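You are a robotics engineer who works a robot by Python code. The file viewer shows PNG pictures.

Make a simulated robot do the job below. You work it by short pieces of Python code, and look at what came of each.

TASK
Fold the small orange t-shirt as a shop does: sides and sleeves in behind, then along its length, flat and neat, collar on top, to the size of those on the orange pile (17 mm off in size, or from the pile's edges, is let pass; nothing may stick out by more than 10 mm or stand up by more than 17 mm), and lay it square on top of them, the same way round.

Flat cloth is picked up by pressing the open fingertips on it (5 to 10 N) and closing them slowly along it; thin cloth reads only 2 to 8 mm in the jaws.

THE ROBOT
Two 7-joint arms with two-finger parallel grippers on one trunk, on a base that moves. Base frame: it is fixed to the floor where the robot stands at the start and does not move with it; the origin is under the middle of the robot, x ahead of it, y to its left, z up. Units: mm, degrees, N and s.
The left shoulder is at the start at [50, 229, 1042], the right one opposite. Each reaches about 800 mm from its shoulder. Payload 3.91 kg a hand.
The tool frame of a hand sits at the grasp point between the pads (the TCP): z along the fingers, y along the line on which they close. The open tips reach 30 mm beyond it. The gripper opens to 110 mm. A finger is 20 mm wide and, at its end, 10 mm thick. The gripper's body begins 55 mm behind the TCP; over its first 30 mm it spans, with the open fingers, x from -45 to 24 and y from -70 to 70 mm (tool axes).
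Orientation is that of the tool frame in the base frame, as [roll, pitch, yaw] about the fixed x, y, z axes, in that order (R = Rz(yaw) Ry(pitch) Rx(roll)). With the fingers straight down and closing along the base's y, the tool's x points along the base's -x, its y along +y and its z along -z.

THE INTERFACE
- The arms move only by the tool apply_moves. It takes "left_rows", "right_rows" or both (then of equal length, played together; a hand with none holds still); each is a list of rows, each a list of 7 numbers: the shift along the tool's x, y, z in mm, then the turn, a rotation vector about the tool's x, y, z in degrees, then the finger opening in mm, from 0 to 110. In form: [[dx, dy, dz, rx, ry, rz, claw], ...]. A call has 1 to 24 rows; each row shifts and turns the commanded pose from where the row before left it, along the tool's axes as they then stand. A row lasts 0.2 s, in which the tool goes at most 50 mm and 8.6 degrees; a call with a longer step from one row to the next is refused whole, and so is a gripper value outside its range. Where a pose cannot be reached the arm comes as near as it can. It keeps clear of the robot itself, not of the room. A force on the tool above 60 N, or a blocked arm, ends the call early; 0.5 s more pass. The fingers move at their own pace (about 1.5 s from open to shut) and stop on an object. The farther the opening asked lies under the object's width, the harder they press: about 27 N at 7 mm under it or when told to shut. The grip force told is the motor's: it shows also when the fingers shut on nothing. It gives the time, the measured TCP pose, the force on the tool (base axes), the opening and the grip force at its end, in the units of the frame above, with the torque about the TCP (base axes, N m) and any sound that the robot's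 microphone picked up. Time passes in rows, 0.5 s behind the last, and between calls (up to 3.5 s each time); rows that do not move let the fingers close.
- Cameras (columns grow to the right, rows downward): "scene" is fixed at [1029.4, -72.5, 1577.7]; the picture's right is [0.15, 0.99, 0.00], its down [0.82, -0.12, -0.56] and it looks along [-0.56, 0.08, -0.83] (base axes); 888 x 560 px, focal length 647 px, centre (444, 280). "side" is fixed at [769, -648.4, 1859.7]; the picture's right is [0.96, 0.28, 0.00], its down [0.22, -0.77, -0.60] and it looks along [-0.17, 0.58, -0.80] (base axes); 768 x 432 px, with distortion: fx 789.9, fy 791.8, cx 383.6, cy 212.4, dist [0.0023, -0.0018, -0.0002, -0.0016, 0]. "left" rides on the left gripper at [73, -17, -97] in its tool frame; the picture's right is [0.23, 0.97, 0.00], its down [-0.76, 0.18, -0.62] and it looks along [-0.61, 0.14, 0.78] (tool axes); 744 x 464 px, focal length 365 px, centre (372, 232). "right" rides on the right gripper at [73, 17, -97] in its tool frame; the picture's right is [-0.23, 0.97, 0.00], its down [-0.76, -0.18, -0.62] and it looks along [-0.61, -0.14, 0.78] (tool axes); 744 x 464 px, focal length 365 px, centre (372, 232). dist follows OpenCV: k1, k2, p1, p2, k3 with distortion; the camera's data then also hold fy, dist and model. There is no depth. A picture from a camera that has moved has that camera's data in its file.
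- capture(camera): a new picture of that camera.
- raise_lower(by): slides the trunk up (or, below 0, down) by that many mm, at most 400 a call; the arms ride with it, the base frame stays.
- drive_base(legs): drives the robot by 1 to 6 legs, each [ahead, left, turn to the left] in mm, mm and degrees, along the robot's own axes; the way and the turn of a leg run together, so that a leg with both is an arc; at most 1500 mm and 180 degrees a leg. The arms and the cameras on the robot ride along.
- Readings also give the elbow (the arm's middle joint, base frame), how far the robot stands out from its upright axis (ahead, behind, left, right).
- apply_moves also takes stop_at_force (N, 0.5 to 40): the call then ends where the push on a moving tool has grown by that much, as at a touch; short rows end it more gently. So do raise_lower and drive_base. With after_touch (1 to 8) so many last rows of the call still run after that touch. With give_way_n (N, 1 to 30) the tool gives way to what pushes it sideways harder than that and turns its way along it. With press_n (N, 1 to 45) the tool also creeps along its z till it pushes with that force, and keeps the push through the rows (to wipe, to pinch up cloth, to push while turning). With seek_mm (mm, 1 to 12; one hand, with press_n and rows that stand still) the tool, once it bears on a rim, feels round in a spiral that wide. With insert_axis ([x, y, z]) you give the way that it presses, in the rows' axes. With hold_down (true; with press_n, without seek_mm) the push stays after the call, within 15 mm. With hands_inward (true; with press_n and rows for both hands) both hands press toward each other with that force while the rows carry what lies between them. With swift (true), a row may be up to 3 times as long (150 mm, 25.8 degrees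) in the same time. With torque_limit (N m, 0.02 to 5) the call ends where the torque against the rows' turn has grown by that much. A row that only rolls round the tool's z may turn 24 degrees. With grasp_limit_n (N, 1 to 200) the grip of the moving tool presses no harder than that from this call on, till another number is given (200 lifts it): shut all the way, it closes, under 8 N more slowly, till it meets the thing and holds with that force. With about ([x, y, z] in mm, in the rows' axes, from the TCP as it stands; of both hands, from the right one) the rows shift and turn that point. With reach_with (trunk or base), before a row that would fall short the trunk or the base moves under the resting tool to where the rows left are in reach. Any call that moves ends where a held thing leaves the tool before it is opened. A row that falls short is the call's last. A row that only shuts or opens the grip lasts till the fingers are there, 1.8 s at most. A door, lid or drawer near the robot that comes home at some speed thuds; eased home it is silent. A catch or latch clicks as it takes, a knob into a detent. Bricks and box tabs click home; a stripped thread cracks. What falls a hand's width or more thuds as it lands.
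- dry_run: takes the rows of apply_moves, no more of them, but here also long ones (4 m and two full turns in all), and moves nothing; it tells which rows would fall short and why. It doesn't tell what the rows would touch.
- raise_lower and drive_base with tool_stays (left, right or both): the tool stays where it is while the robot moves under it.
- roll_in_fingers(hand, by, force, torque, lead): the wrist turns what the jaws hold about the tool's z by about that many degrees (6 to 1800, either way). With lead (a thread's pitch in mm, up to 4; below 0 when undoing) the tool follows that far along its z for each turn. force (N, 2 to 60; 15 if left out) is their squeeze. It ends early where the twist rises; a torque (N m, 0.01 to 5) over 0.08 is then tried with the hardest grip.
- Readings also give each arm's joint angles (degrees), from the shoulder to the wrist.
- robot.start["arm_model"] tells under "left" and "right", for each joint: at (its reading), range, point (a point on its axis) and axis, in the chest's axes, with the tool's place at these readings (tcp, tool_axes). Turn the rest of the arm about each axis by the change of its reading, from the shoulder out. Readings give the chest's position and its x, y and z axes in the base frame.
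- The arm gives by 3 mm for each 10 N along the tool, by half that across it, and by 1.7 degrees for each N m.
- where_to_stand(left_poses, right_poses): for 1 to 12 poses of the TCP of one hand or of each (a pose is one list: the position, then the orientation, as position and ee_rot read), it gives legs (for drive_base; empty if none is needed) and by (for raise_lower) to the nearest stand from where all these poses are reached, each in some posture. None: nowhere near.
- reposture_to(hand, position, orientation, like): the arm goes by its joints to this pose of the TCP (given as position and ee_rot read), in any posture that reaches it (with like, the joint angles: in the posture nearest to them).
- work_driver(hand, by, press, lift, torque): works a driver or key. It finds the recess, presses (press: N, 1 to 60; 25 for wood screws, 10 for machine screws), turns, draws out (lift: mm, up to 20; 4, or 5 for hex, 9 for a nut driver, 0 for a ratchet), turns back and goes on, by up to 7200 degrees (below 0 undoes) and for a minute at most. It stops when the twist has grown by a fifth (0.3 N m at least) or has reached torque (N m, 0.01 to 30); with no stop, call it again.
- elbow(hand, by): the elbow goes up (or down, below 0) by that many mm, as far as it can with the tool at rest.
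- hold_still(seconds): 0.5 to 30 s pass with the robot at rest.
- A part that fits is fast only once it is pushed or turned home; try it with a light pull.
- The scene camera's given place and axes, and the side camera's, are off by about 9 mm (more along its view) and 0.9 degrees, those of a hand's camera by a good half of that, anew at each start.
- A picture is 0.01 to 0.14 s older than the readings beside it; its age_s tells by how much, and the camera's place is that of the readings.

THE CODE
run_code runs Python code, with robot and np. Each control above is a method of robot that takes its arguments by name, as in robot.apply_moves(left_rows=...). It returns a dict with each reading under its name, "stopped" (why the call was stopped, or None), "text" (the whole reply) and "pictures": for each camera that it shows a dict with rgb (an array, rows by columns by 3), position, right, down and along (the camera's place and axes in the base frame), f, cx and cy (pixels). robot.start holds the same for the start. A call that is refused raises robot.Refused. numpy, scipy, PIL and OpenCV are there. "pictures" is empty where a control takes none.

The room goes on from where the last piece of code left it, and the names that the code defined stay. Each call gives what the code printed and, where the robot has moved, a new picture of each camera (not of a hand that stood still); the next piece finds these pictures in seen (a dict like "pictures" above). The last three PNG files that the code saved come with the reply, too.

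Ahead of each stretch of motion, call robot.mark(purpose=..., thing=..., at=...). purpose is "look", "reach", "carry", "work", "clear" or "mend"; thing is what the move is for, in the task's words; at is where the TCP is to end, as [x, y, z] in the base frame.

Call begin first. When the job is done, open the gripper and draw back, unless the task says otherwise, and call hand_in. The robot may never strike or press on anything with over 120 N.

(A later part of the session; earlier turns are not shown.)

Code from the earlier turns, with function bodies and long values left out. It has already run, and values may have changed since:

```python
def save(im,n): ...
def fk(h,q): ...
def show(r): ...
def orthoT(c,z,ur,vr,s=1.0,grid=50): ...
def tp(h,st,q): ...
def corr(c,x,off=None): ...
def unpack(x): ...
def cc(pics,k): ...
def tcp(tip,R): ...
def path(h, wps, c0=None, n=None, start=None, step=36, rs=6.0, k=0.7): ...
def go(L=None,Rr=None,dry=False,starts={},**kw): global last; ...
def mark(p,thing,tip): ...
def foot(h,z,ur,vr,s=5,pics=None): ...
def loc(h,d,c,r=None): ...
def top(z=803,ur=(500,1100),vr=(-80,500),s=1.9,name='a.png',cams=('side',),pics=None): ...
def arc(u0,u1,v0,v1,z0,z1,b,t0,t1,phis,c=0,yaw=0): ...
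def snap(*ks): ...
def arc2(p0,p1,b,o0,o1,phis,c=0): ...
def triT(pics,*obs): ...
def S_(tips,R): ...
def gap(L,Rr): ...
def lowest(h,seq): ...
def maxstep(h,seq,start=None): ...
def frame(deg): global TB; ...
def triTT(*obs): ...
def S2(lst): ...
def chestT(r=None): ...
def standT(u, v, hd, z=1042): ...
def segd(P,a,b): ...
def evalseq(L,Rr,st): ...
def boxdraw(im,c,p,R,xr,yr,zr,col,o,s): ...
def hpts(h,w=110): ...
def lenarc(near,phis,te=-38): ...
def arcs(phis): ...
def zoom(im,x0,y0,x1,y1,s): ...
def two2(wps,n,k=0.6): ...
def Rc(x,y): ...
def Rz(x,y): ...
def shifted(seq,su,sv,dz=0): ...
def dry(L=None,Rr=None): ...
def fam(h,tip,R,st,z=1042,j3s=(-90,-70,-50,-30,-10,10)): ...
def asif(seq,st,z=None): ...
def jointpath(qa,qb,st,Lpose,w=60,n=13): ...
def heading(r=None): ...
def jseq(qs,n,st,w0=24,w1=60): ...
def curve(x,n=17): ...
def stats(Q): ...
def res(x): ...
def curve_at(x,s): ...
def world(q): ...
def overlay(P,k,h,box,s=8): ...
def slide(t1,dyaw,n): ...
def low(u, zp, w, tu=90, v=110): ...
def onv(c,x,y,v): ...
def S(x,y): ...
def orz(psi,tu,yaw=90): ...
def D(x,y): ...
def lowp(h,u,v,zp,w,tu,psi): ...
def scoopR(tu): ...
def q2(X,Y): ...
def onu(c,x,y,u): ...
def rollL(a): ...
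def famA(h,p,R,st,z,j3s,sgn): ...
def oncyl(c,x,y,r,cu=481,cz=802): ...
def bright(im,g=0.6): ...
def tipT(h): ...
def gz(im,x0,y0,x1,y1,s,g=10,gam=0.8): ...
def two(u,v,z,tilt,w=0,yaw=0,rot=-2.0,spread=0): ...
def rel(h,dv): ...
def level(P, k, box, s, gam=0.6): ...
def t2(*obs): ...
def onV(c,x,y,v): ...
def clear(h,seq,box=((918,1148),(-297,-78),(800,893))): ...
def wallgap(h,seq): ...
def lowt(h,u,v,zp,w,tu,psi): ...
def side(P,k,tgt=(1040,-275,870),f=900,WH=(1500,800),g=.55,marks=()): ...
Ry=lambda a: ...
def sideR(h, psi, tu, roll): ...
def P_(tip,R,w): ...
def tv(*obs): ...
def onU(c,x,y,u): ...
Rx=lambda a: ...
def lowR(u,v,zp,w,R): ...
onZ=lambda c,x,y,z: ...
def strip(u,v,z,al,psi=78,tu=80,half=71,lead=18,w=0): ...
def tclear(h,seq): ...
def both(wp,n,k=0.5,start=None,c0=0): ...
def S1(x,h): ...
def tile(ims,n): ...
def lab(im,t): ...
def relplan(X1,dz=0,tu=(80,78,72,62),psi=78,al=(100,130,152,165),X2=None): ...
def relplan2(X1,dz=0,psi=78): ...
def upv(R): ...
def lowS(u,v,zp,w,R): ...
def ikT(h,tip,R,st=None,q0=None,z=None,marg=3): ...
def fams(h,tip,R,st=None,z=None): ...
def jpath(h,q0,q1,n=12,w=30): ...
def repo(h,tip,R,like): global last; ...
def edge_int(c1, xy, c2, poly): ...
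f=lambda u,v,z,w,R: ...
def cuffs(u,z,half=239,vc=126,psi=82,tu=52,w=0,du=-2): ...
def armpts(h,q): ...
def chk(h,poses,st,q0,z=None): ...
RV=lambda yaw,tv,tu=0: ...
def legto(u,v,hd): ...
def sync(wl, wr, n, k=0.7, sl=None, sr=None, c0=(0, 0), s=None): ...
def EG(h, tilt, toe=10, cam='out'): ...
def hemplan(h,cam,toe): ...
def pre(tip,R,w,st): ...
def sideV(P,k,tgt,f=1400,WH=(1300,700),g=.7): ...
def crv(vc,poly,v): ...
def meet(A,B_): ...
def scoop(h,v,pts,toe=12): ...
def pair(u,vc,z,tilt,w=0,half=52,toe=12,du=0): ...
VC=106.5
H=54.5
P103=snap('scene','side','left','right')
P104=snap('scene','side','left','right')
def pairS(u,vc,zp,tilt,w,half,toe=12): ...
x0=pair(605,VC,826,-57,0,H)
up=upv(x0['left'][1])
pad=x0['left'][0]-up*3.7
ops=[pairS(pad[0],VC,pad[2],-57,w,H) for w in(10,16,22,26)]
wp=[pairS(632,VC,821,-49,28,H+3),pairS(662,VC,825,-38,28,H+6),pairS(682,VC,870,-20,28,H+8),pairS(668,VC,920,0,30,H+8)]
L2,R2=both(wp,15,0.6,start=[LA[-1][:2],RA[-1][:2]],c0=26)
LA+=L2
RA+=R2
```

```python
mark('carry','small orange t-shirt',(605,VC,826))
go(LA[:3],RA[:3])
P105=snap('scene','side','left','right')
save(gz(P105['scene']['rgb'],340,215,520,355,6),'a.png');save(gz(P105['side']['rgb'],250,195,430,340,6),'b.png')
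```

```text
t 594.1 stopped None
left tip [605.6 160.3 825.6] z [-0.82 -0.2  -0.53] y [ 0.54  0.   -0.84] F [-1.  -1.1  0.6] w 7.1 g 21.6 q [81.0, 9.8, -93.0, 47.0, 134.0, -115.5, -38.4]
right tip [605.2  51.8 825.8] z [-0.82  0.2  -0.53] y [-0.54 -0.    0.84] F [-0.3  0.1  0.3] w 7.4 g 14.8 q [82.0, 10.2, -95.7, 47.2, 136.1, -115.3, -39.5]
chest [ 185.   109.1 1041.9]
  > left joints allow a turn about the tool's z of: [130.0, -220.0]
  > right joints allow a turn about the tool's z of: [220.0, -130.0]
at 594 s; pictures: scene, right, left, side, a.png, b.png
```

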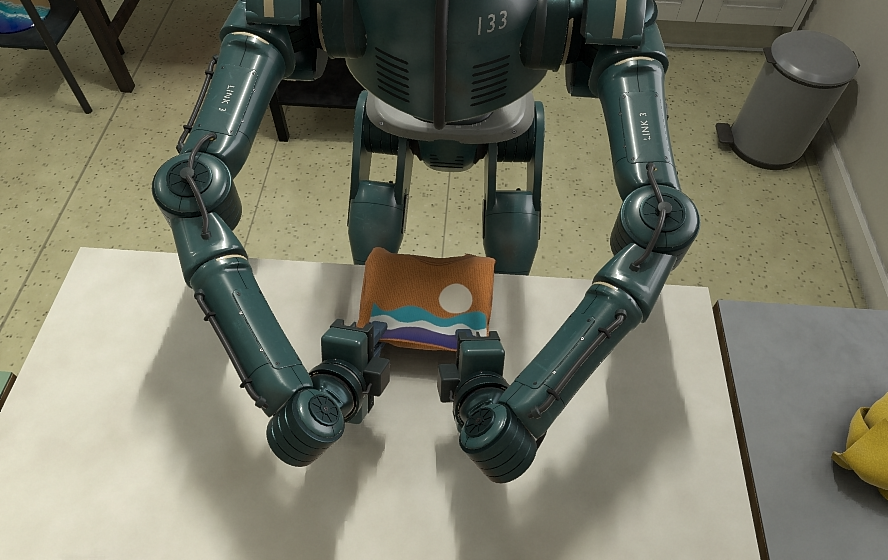

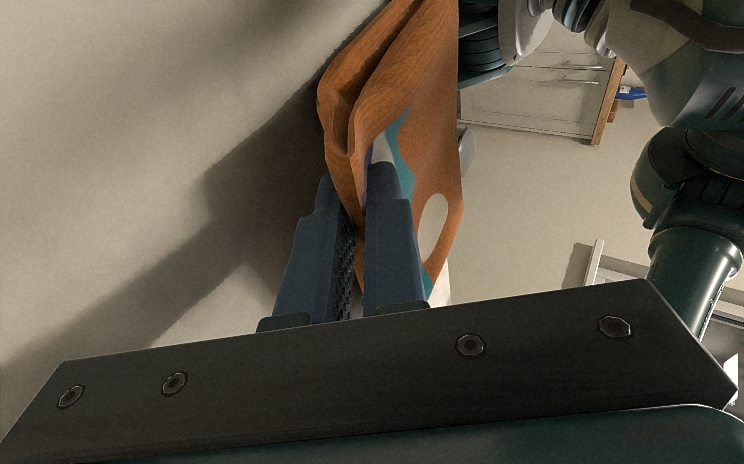

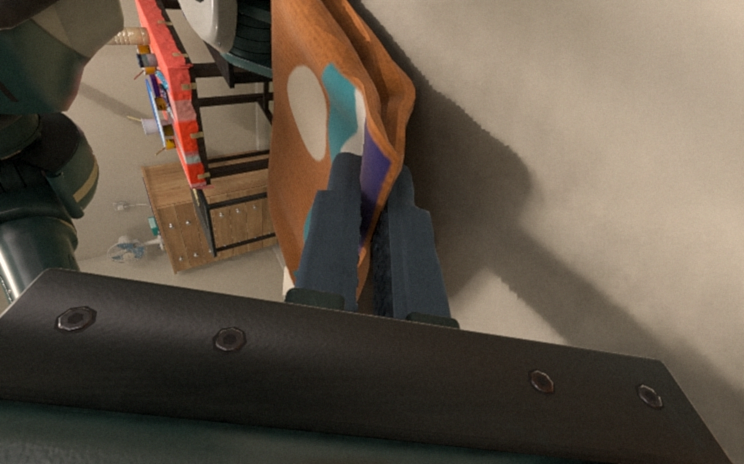

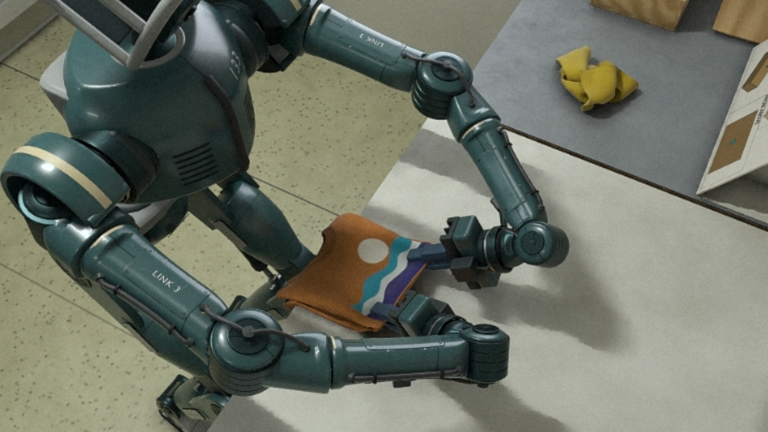

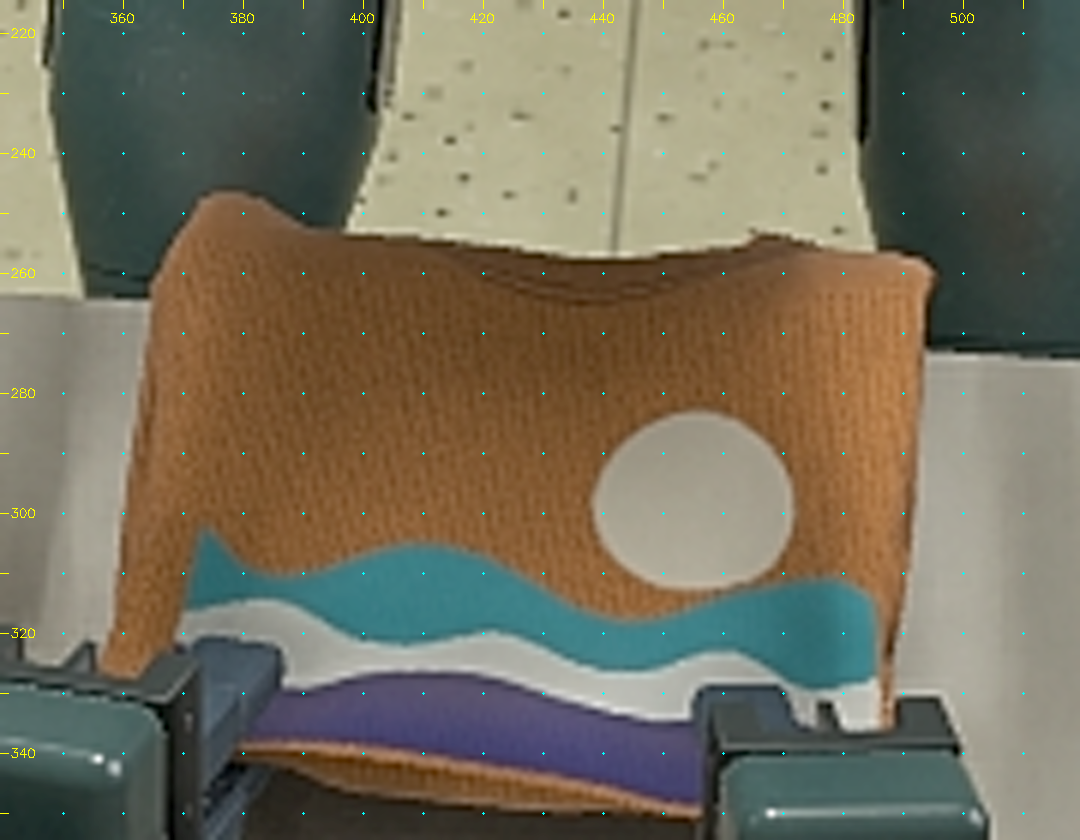

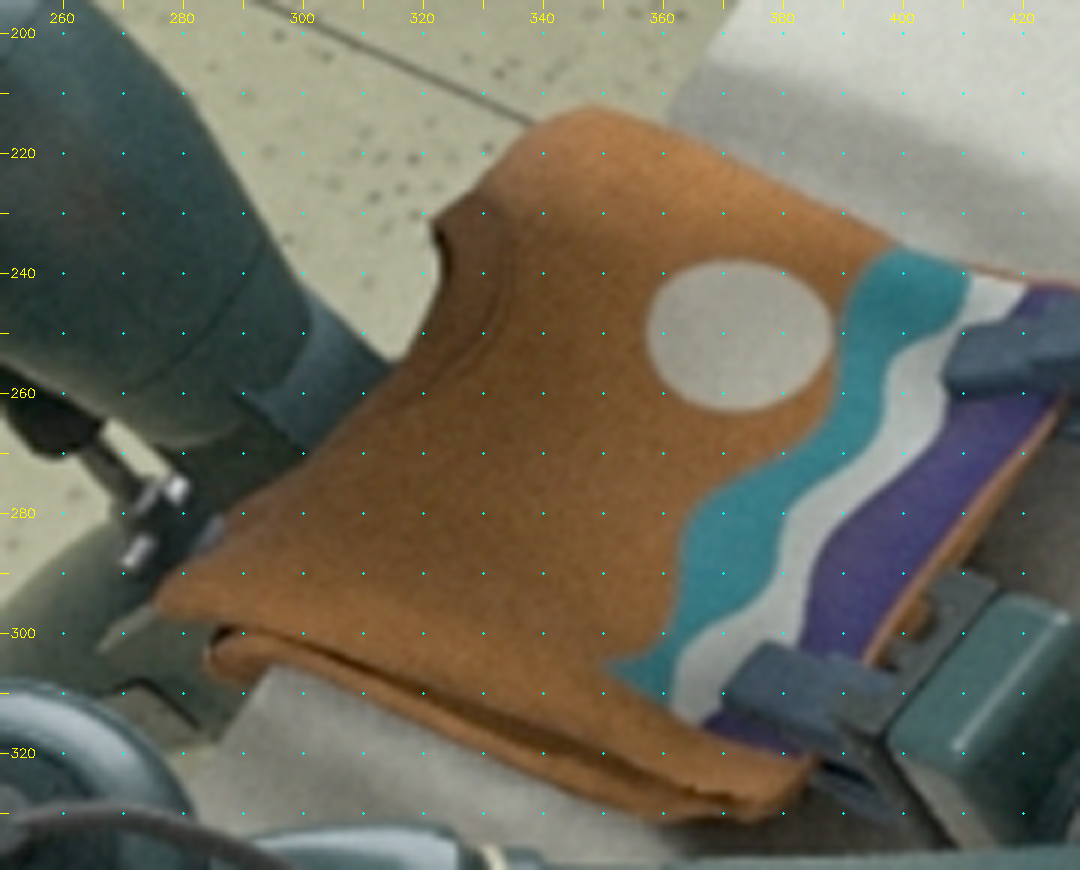

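```python
ops=[pairS(pad[0],VC,pad[2],-57,w,H) for w in(11,17,23,26)]
LA=[S1(x,'left') for x in ops];RA=[S1(x,'right') for x in ops]
wp=[pairS(632,VC,821,-49,28,H),pairS(662,VC,825,-38,28,H+1),pairS(682,VC,870,-20,30,H+6),pairS(660,VC,925,3,36,H+10)]
L2,R2=both(wp,16,0.6,start=[LA[-1][:2],RA[-1][:2]],c0=26)
LA+=L2;RA+=R2
mark('clear','small orange t-shirt',(680,VC,925))
go(LA,RA)
P106=snap('scene','side','left','right')
save(gz(P106['scene']['rgb'],340,225,520,375,6),'a.png');save(gz(P106['side']['rgb'],260,195,450,350,6),'b.png')
```

```text
t 598.5 stopped None
left tip [677.4 171.3 926.7] z [ 0.05 -0.2  -0.98] y [1.   0.   0.06] F [-0.1 -0.5  0. ] w 35.2 g 0.1 q [104.0, 29.0, -91.2, 90.3, 105.1, -83.6, -28.2]
right tip [677.3  41.9 925.9] z [ 0.05  0.21 -0.97] y [-1.    0.   -0.06] F [-0.5  0.3 -0.2] w 35.4 g 0.0 q [105.7, 29.8, -93.7, 90.8, 107.0, -81.6, -29.4]
chest [ 185.   109.  1040.9]
  > left joints allow a turn about the tool's z of: [140.0, -230.0]
  > right joints allow a turn about the tool's z of: [230.0, -140.0]
at 599 s; pictures: scene, right, left, side, a.png, b.png
```

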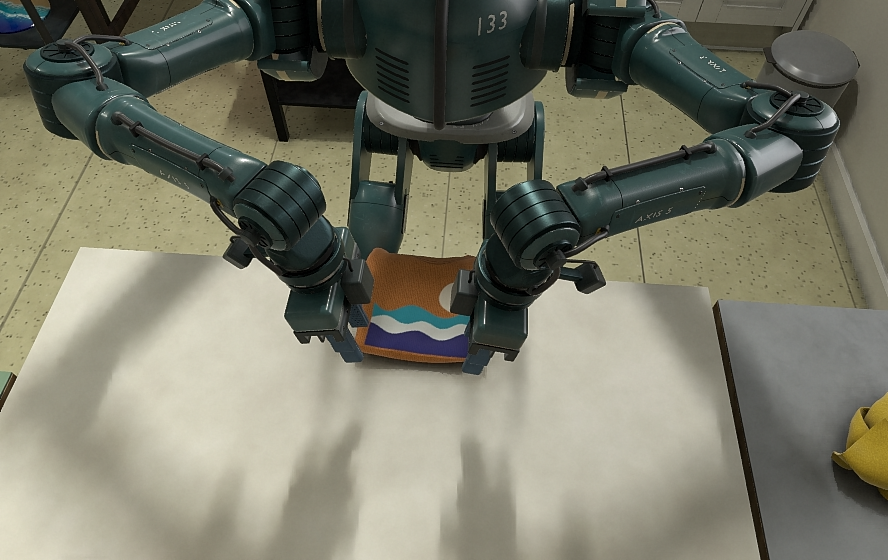

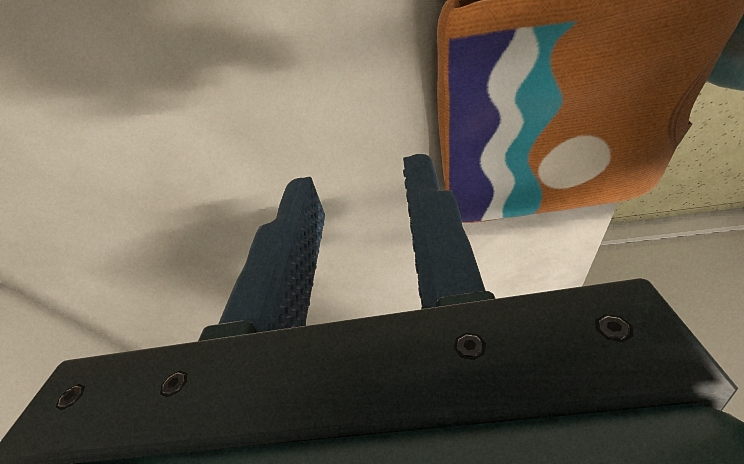

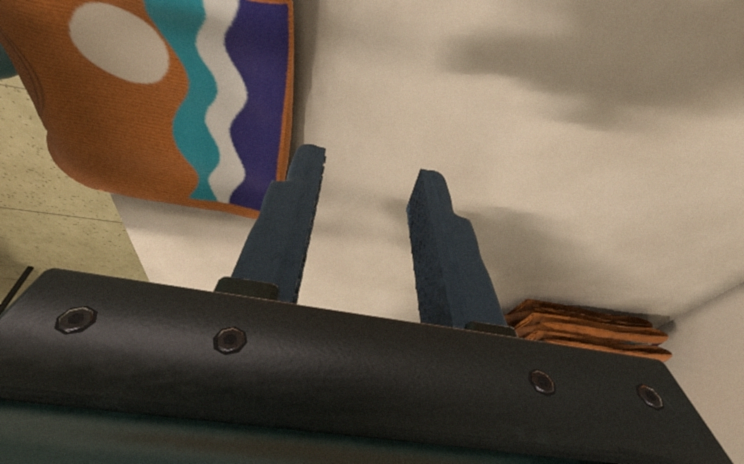

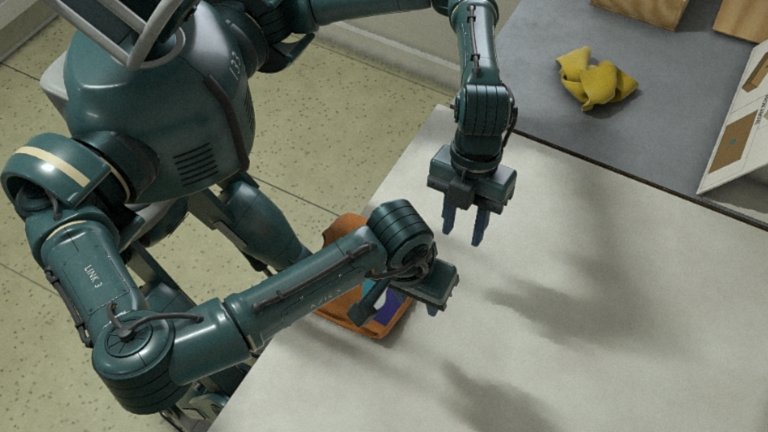

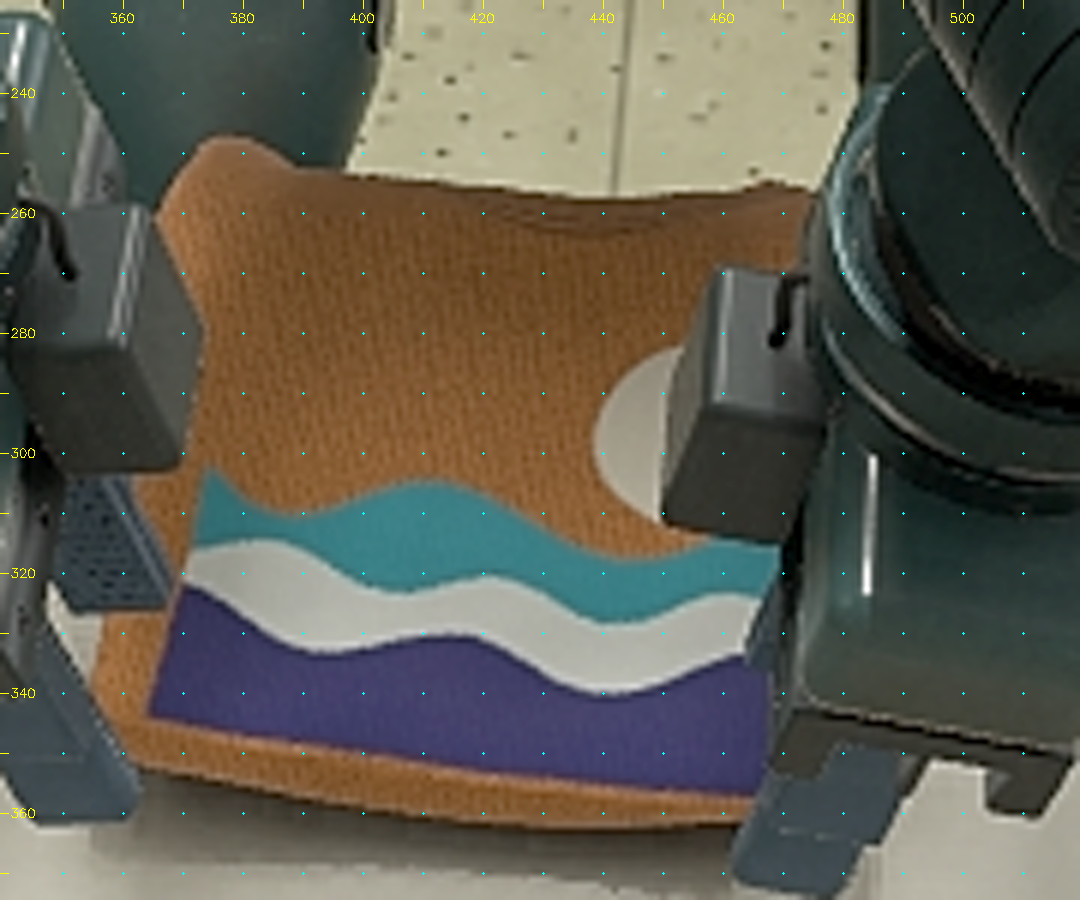

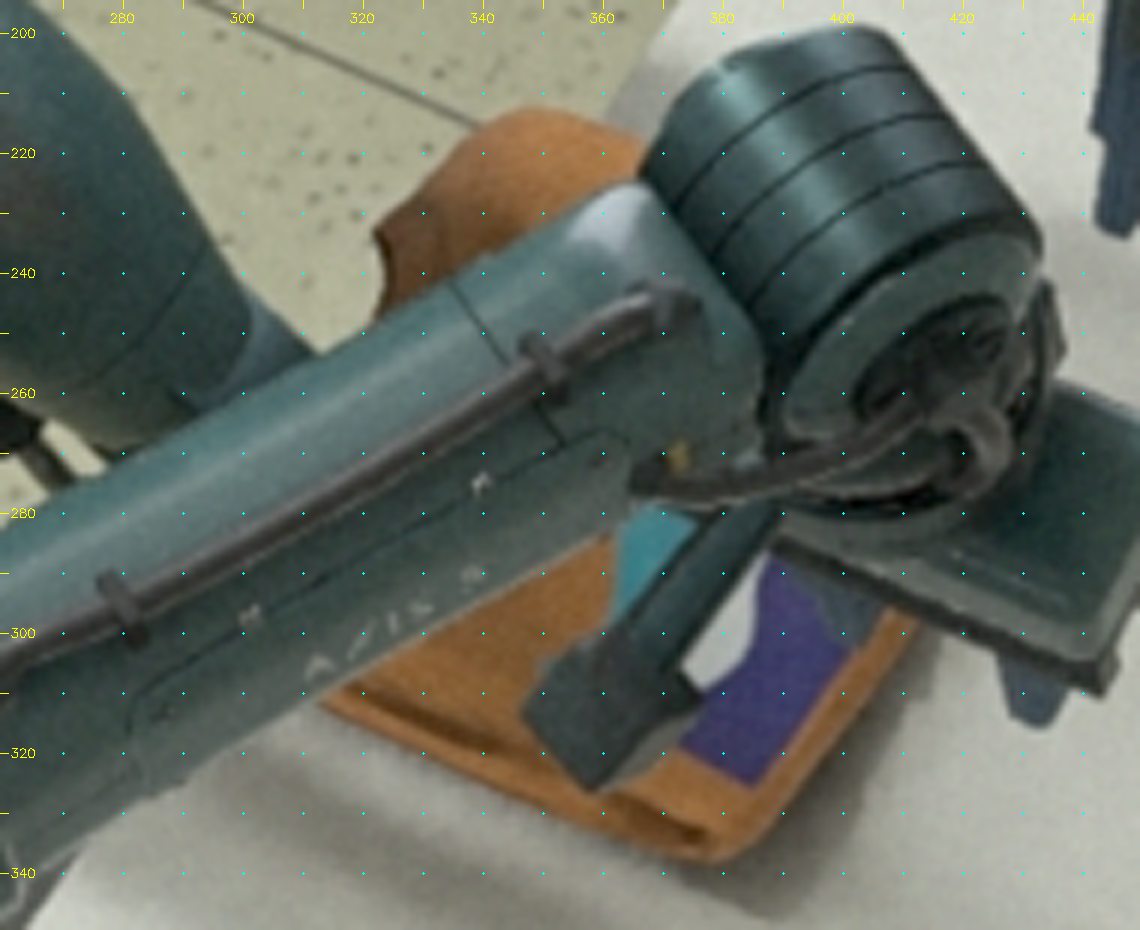

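```python
print(triT(P106,('scene',364.3,343.6),('side',385,325.5),('right',449,38)))
print(triT(P106,('scene',374,302),('right',574,21)))
print(triT(P106,('left',260,211),('right',450,222)))
save(gz(P106['right']['rgb'],410,0,744,260,4),'a.png');save(gz(P106['left']['rgb'],0,0,340,260,4),'b.png')
```

```text
(array([628. ,  34.2, 829.7]), [1.3, 1.6, 2.9])
(array([564.5,  38.5, 828. ]), [2.2, 2.2])
(array([636.3, 106.1, 894.5]), [4.9, 4.9])
at 599 s; pictures: a.png, b.png
```

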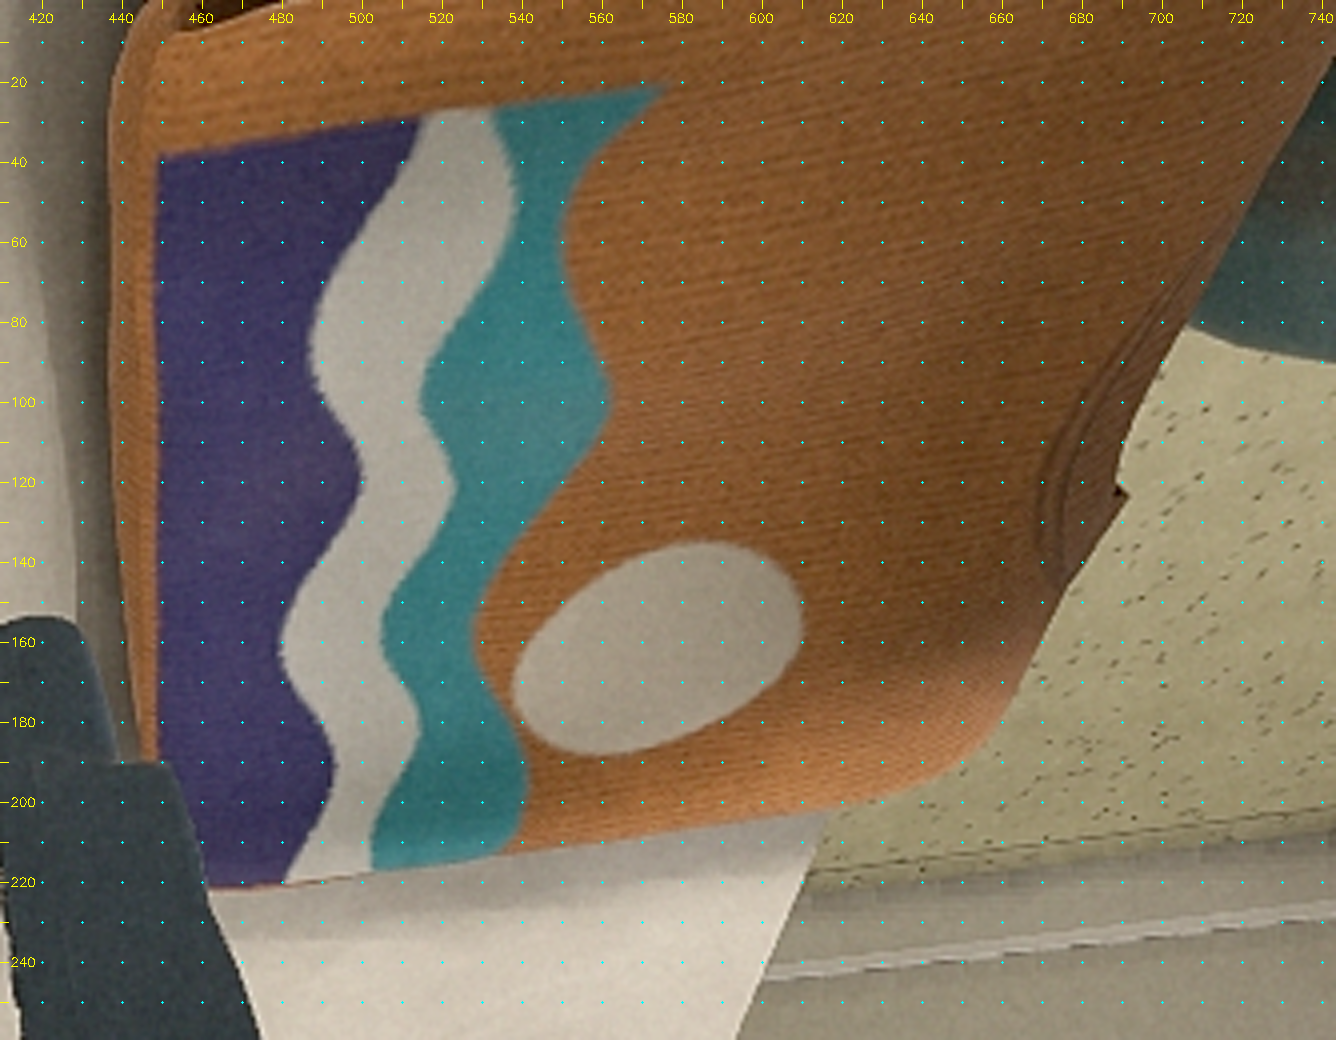

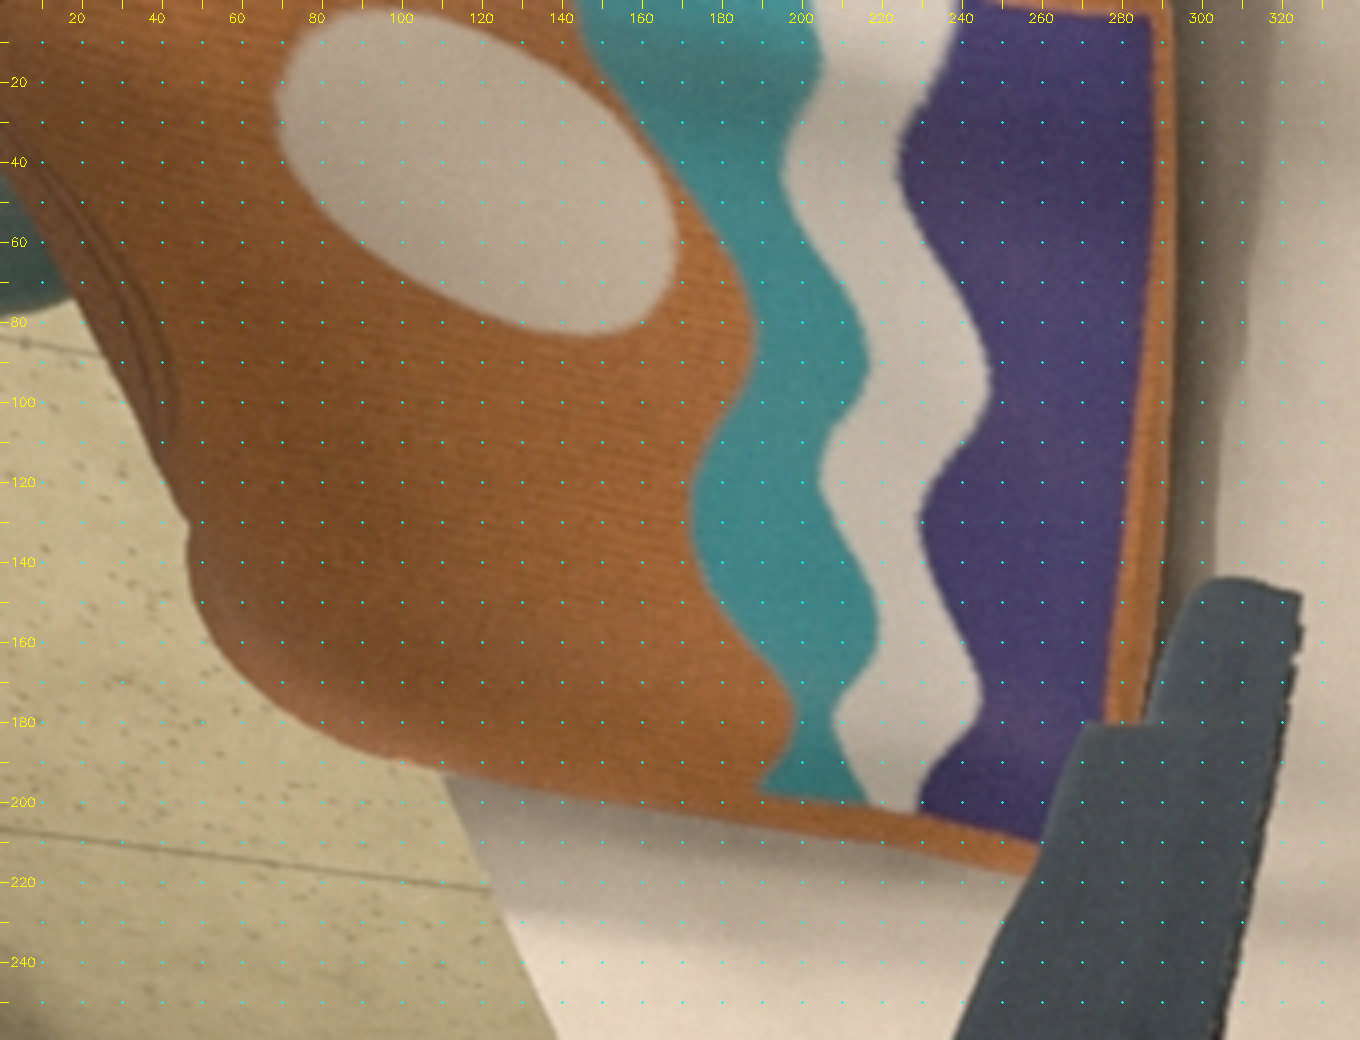

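```python
for cu in(-20,10,40):
  for u,z,t,w in((440,765,80,55),(476,772,80,55),(476,772,90,55),(478,801,70,50),(478,801,80,50)):
    x=pairS(u,VC,z,t,w,62)
    L=asif([S1(x,'left')],(cu,109,0));R_=asif([S1(x,'right')],(cu,109,0))
    print(cu,u,z,t,dry(L,R_)[:150],tclear('left',[S1(x,'left')]))
```

```text
-20 440 765 80 every row is in reach [29.]
-20 476 772 80 every row is in reach [3.]
-20 476 772 90 every row is in reach [3.]
-20 478 801 70 every row is in reach [1.]
-20 478 801 80 every row is in reach [1.]
10 440 765 80 every row is in reach [29.]
10 476 772 80 every row is in reach [3.]
10 476 772 90 every row is in reach [3.]
10 478 801 70 every row is in reach [1.]
10 478 801 80 every row is in reach [1.]
40 440 765 80 every row is in reach [29.]
40 476 772 80 every row is in reach [3.]
40 476 772 90 every row is in reach [3.]
40 478 801 70 every row is in reach [1.]
40 478 801 80 every row is in reach [1.]
at 599 s; pictures: scene, side
```

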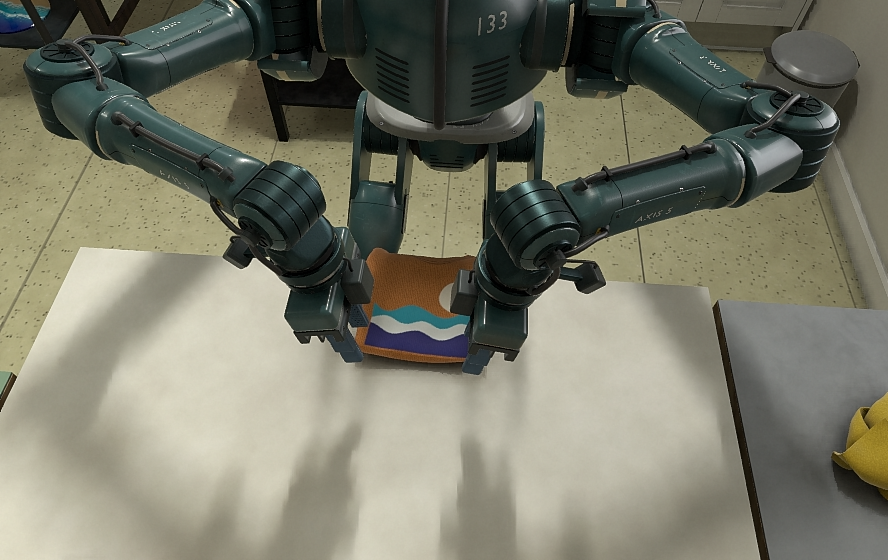

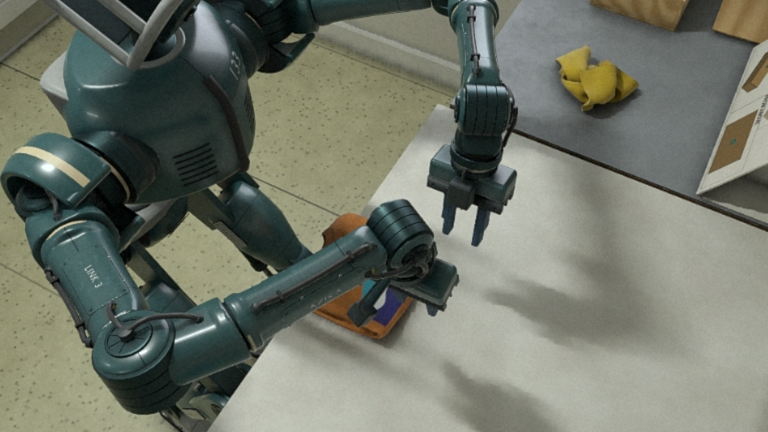

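```python
mark('reach','small orange t-shirt',(478,VC,805))
leg=legto(8,109,0);print(leg)
last=robot.drive_base(legs=[leg]);show(last);print(heading())
P107=snap('scene','side','left','right')
save(gz(P107['scene']['rgb'],340,225,520,375,6),'a.png');save(gz(P107['side']['rgb'],260,195,450,350,6),'b.png')
```

```text
[-177.04841693959227, -0.11036727055761, 0.06750108856197638]
t 600.3 stopped None
left tip [497.2 173.4 926.9] z [ 0.05 -0.2  -0.98] y [1.   0.01 0.05] F [-0.  -0.3  0.2] w 35.2 g 0.0 q [104.0, 28.9, -91.2, 90.3, 105.2, -83.6, -28.3]
right tip [497.6  43.8 926.2] z [ 0.05  0.21 -0.97] y [-1.   -0.   -0.05] F [-0.5  0.4  0.3] w 35.4 g 0.1 q [105.7, 29.8, -93.7, 90.7, 107.1, -81.6, -29.4]
chest [   4.9  108.9 1041.2]
0.17300017096697098
at 600 s; pictures: scene, right, left, side, a.png, b.png
```

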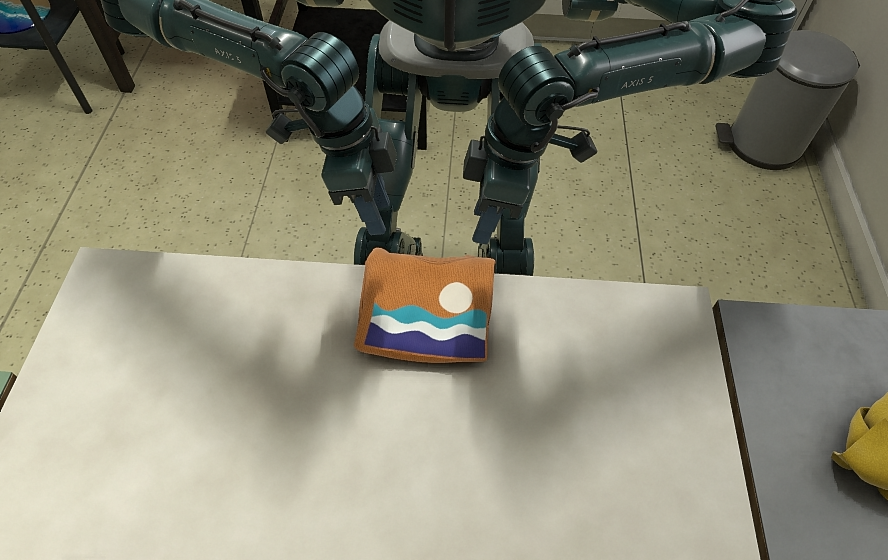

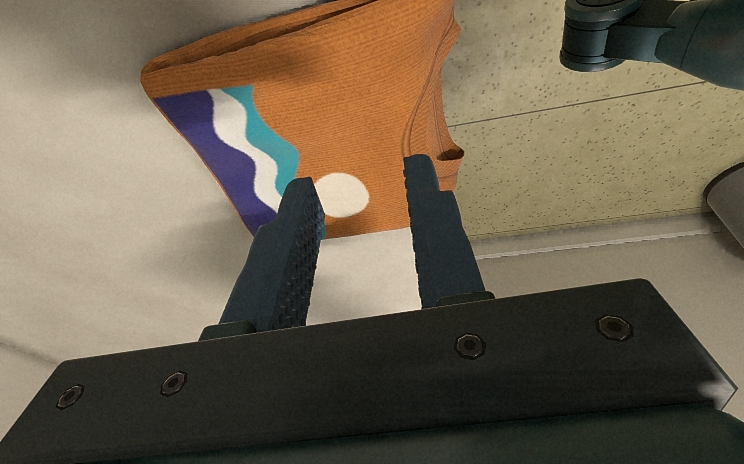

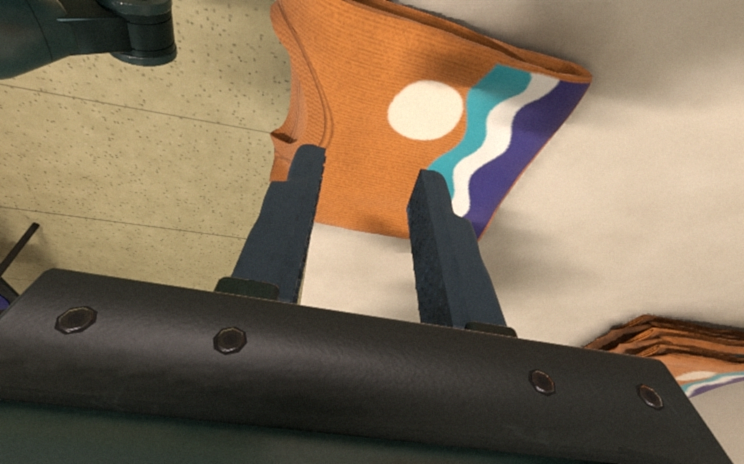

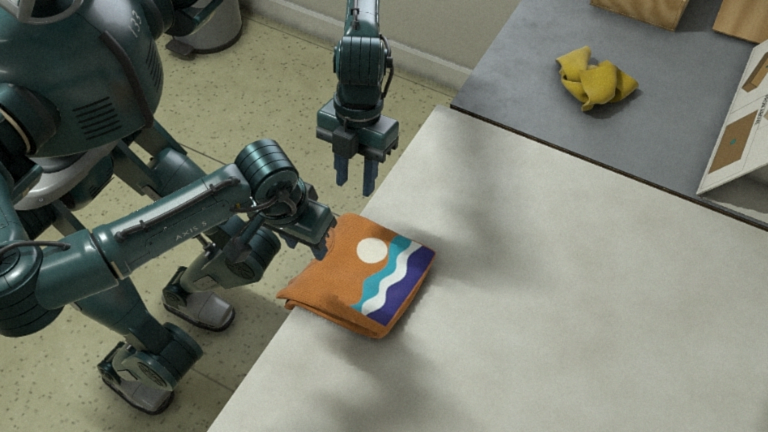

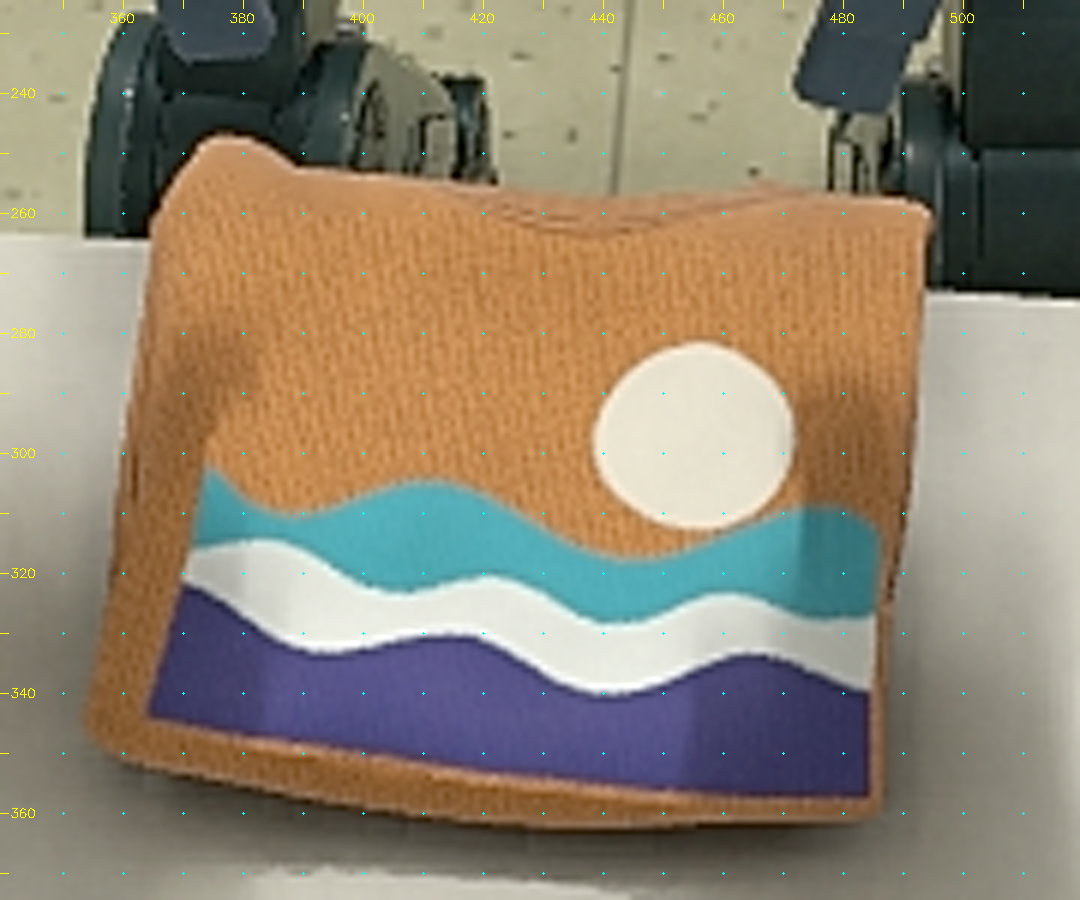

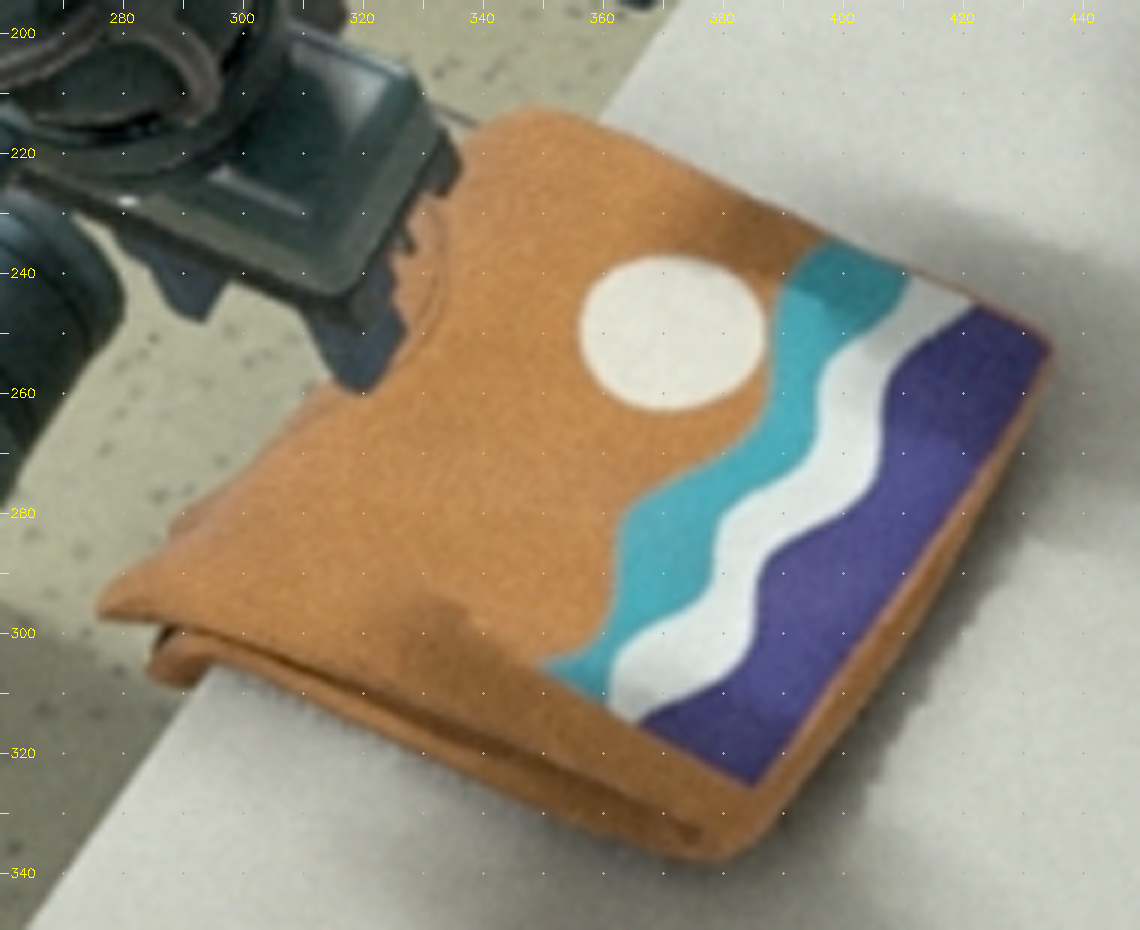

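```python
S=cc(P107,'scene');D=cc(P107,'side');Lc=cc(P107,'left');Rc=cc(P107,'right')
o=orthoT(S,818,(400,680),(-20,240),3.2,20);save(o if isinstance(o,np.ndarray) else o[0],'a.png')
print('far right',triT(P107,('scene',354.5,345),('side',381,336),('right',141,75)))
print('far left',triT(P107,('scene',486.5,359),('side',435,252),('left',592,78)))
print('purple left',triT(P107,('scene',484,357),('side',434,252),('left',588,84)))
print('collar tips',triT(P107,('left',271,134),('right',459,35)),triT(P107,('left',272,15),('right',464,154)))
save(gz(P107['right']['rgb'],380,0,520,220,5),'b.png');save(gz(P107['left']['rgb'],240,0,380,220,5),'c.png')
```

```text
far right (array([628.3,  20.6, 824.8]), [1.5, 0.9, 0.8])
far left (array([632., 192., 823.]), [2.3, 0.8, 1.8])
purple left (array([630.8, 189. , 825.5]), [1.8, 0.3, 1.8])
collar tips (array([436.8,  61.4, 766. ]), [0.5, 0.5]) (array([436.4, 161.1, 772.5]), [0.1, 0.1])
at 600 s; pictures: a.png, b.png, c.png
```

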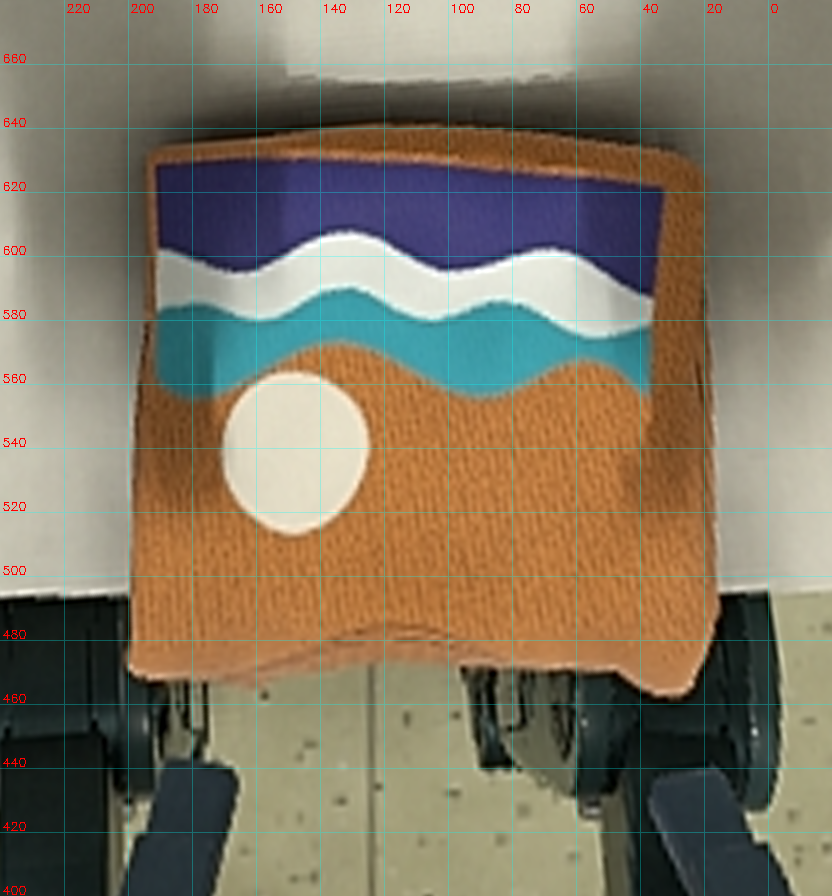

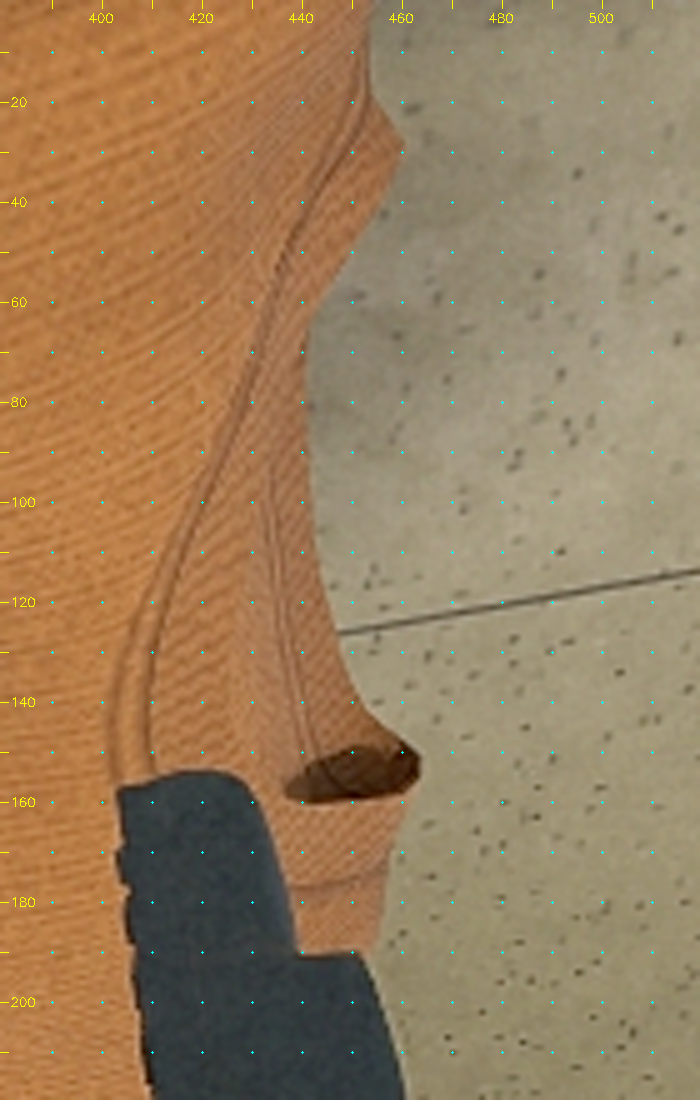

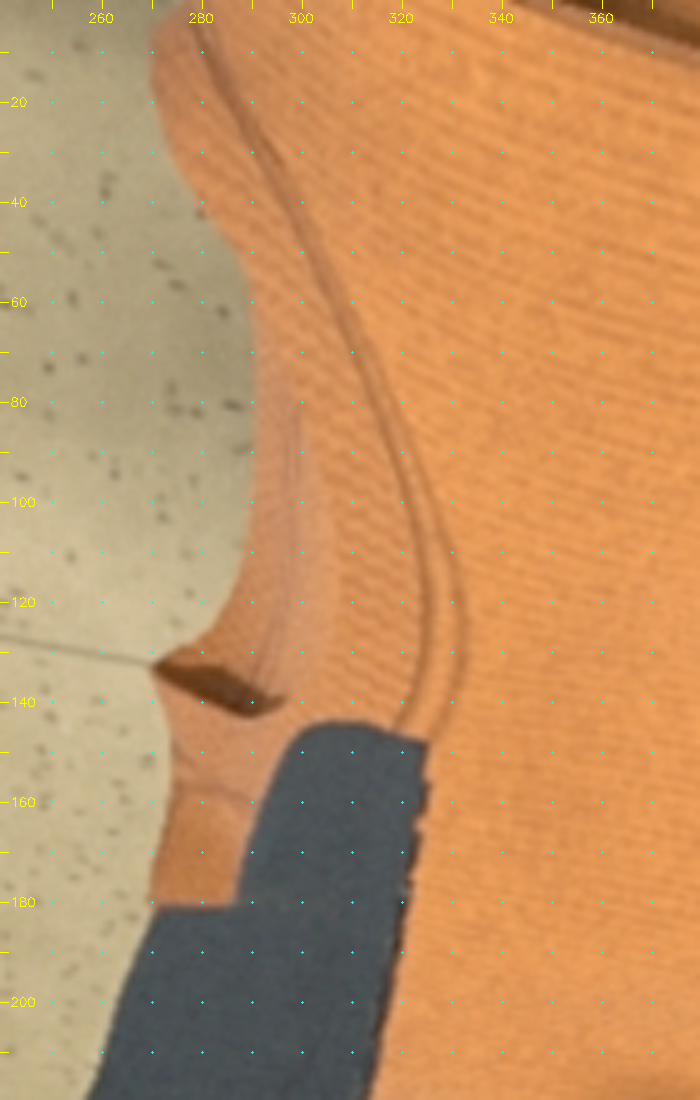

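```python
VG=107.5;HG=63
wp=[pair(440,VG,912,24,50,HG+2),pair(398,VG,850,58,66,HG),pairS(408,VG,750,92,76,HG)]
LA,RA=both(wp,20,0.6,c0=35)
print(dry(LA,RA));print(tclear('left',LA),gap(LA,RA))
pk=((425,645),(10,205),(760,832))
print(clear('left',LA,pk),clear('right',RA,pk))
for t in(95,100,105):
    x=pairS(477,VG,765,t,76,HG);print(t,dry([S1(x,'left')],[S1(x,'right')])[:200],tclear('left',[S1(x,'left')]))
```

```text
left hand would fall short: row 11, 12, 13, 14, 15, 16, 17, 19 (row 11: joint 4 at its end (1 is at the shoulder); short by 15.0 mm and 6.0 degrees; another posture of the arm reaches the last pose; with reach_with the robot looks for a place from which the rows are in reach)
right hand would fall short: row 11, 12, 13, 14, 15, 16, 17, 18, 20 (row 11: joint 4 at its end (1 is at the shoulder); short by 14.0 mm and 5.0 degrees; another posture of the arm reaches the last pose; with reach_with the robot looks for a place from which the rows are in reach)
[122. 119. 115. 110. 103.  95.  84.  83.  91.  92.  83.  75.  67.  69.  68.  70.  72.  73.  74.  71.] [79. 79. 79. 79. 79. 79. 78. 77. 76. 75. 75. 75. 75. 75. 75. 75. 75. 75. 75. 75.]
[90. 87. 83. 78. 71. 65. 59. 52. 46. 43. 43. 42. 37. 30. 25. 21. 19. 18. 18. 18.] [89. 86. 82. 77. 71. 65. 59. 52. 46. 43. 43. 42. 37. 30. 25. 21. 19. 18. 18. 18.]
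95 every row is in reach [7.]
100 every row is in reach [7.]
105 every row is in reach [6.]
at 600 s; pictures: scene, side
```

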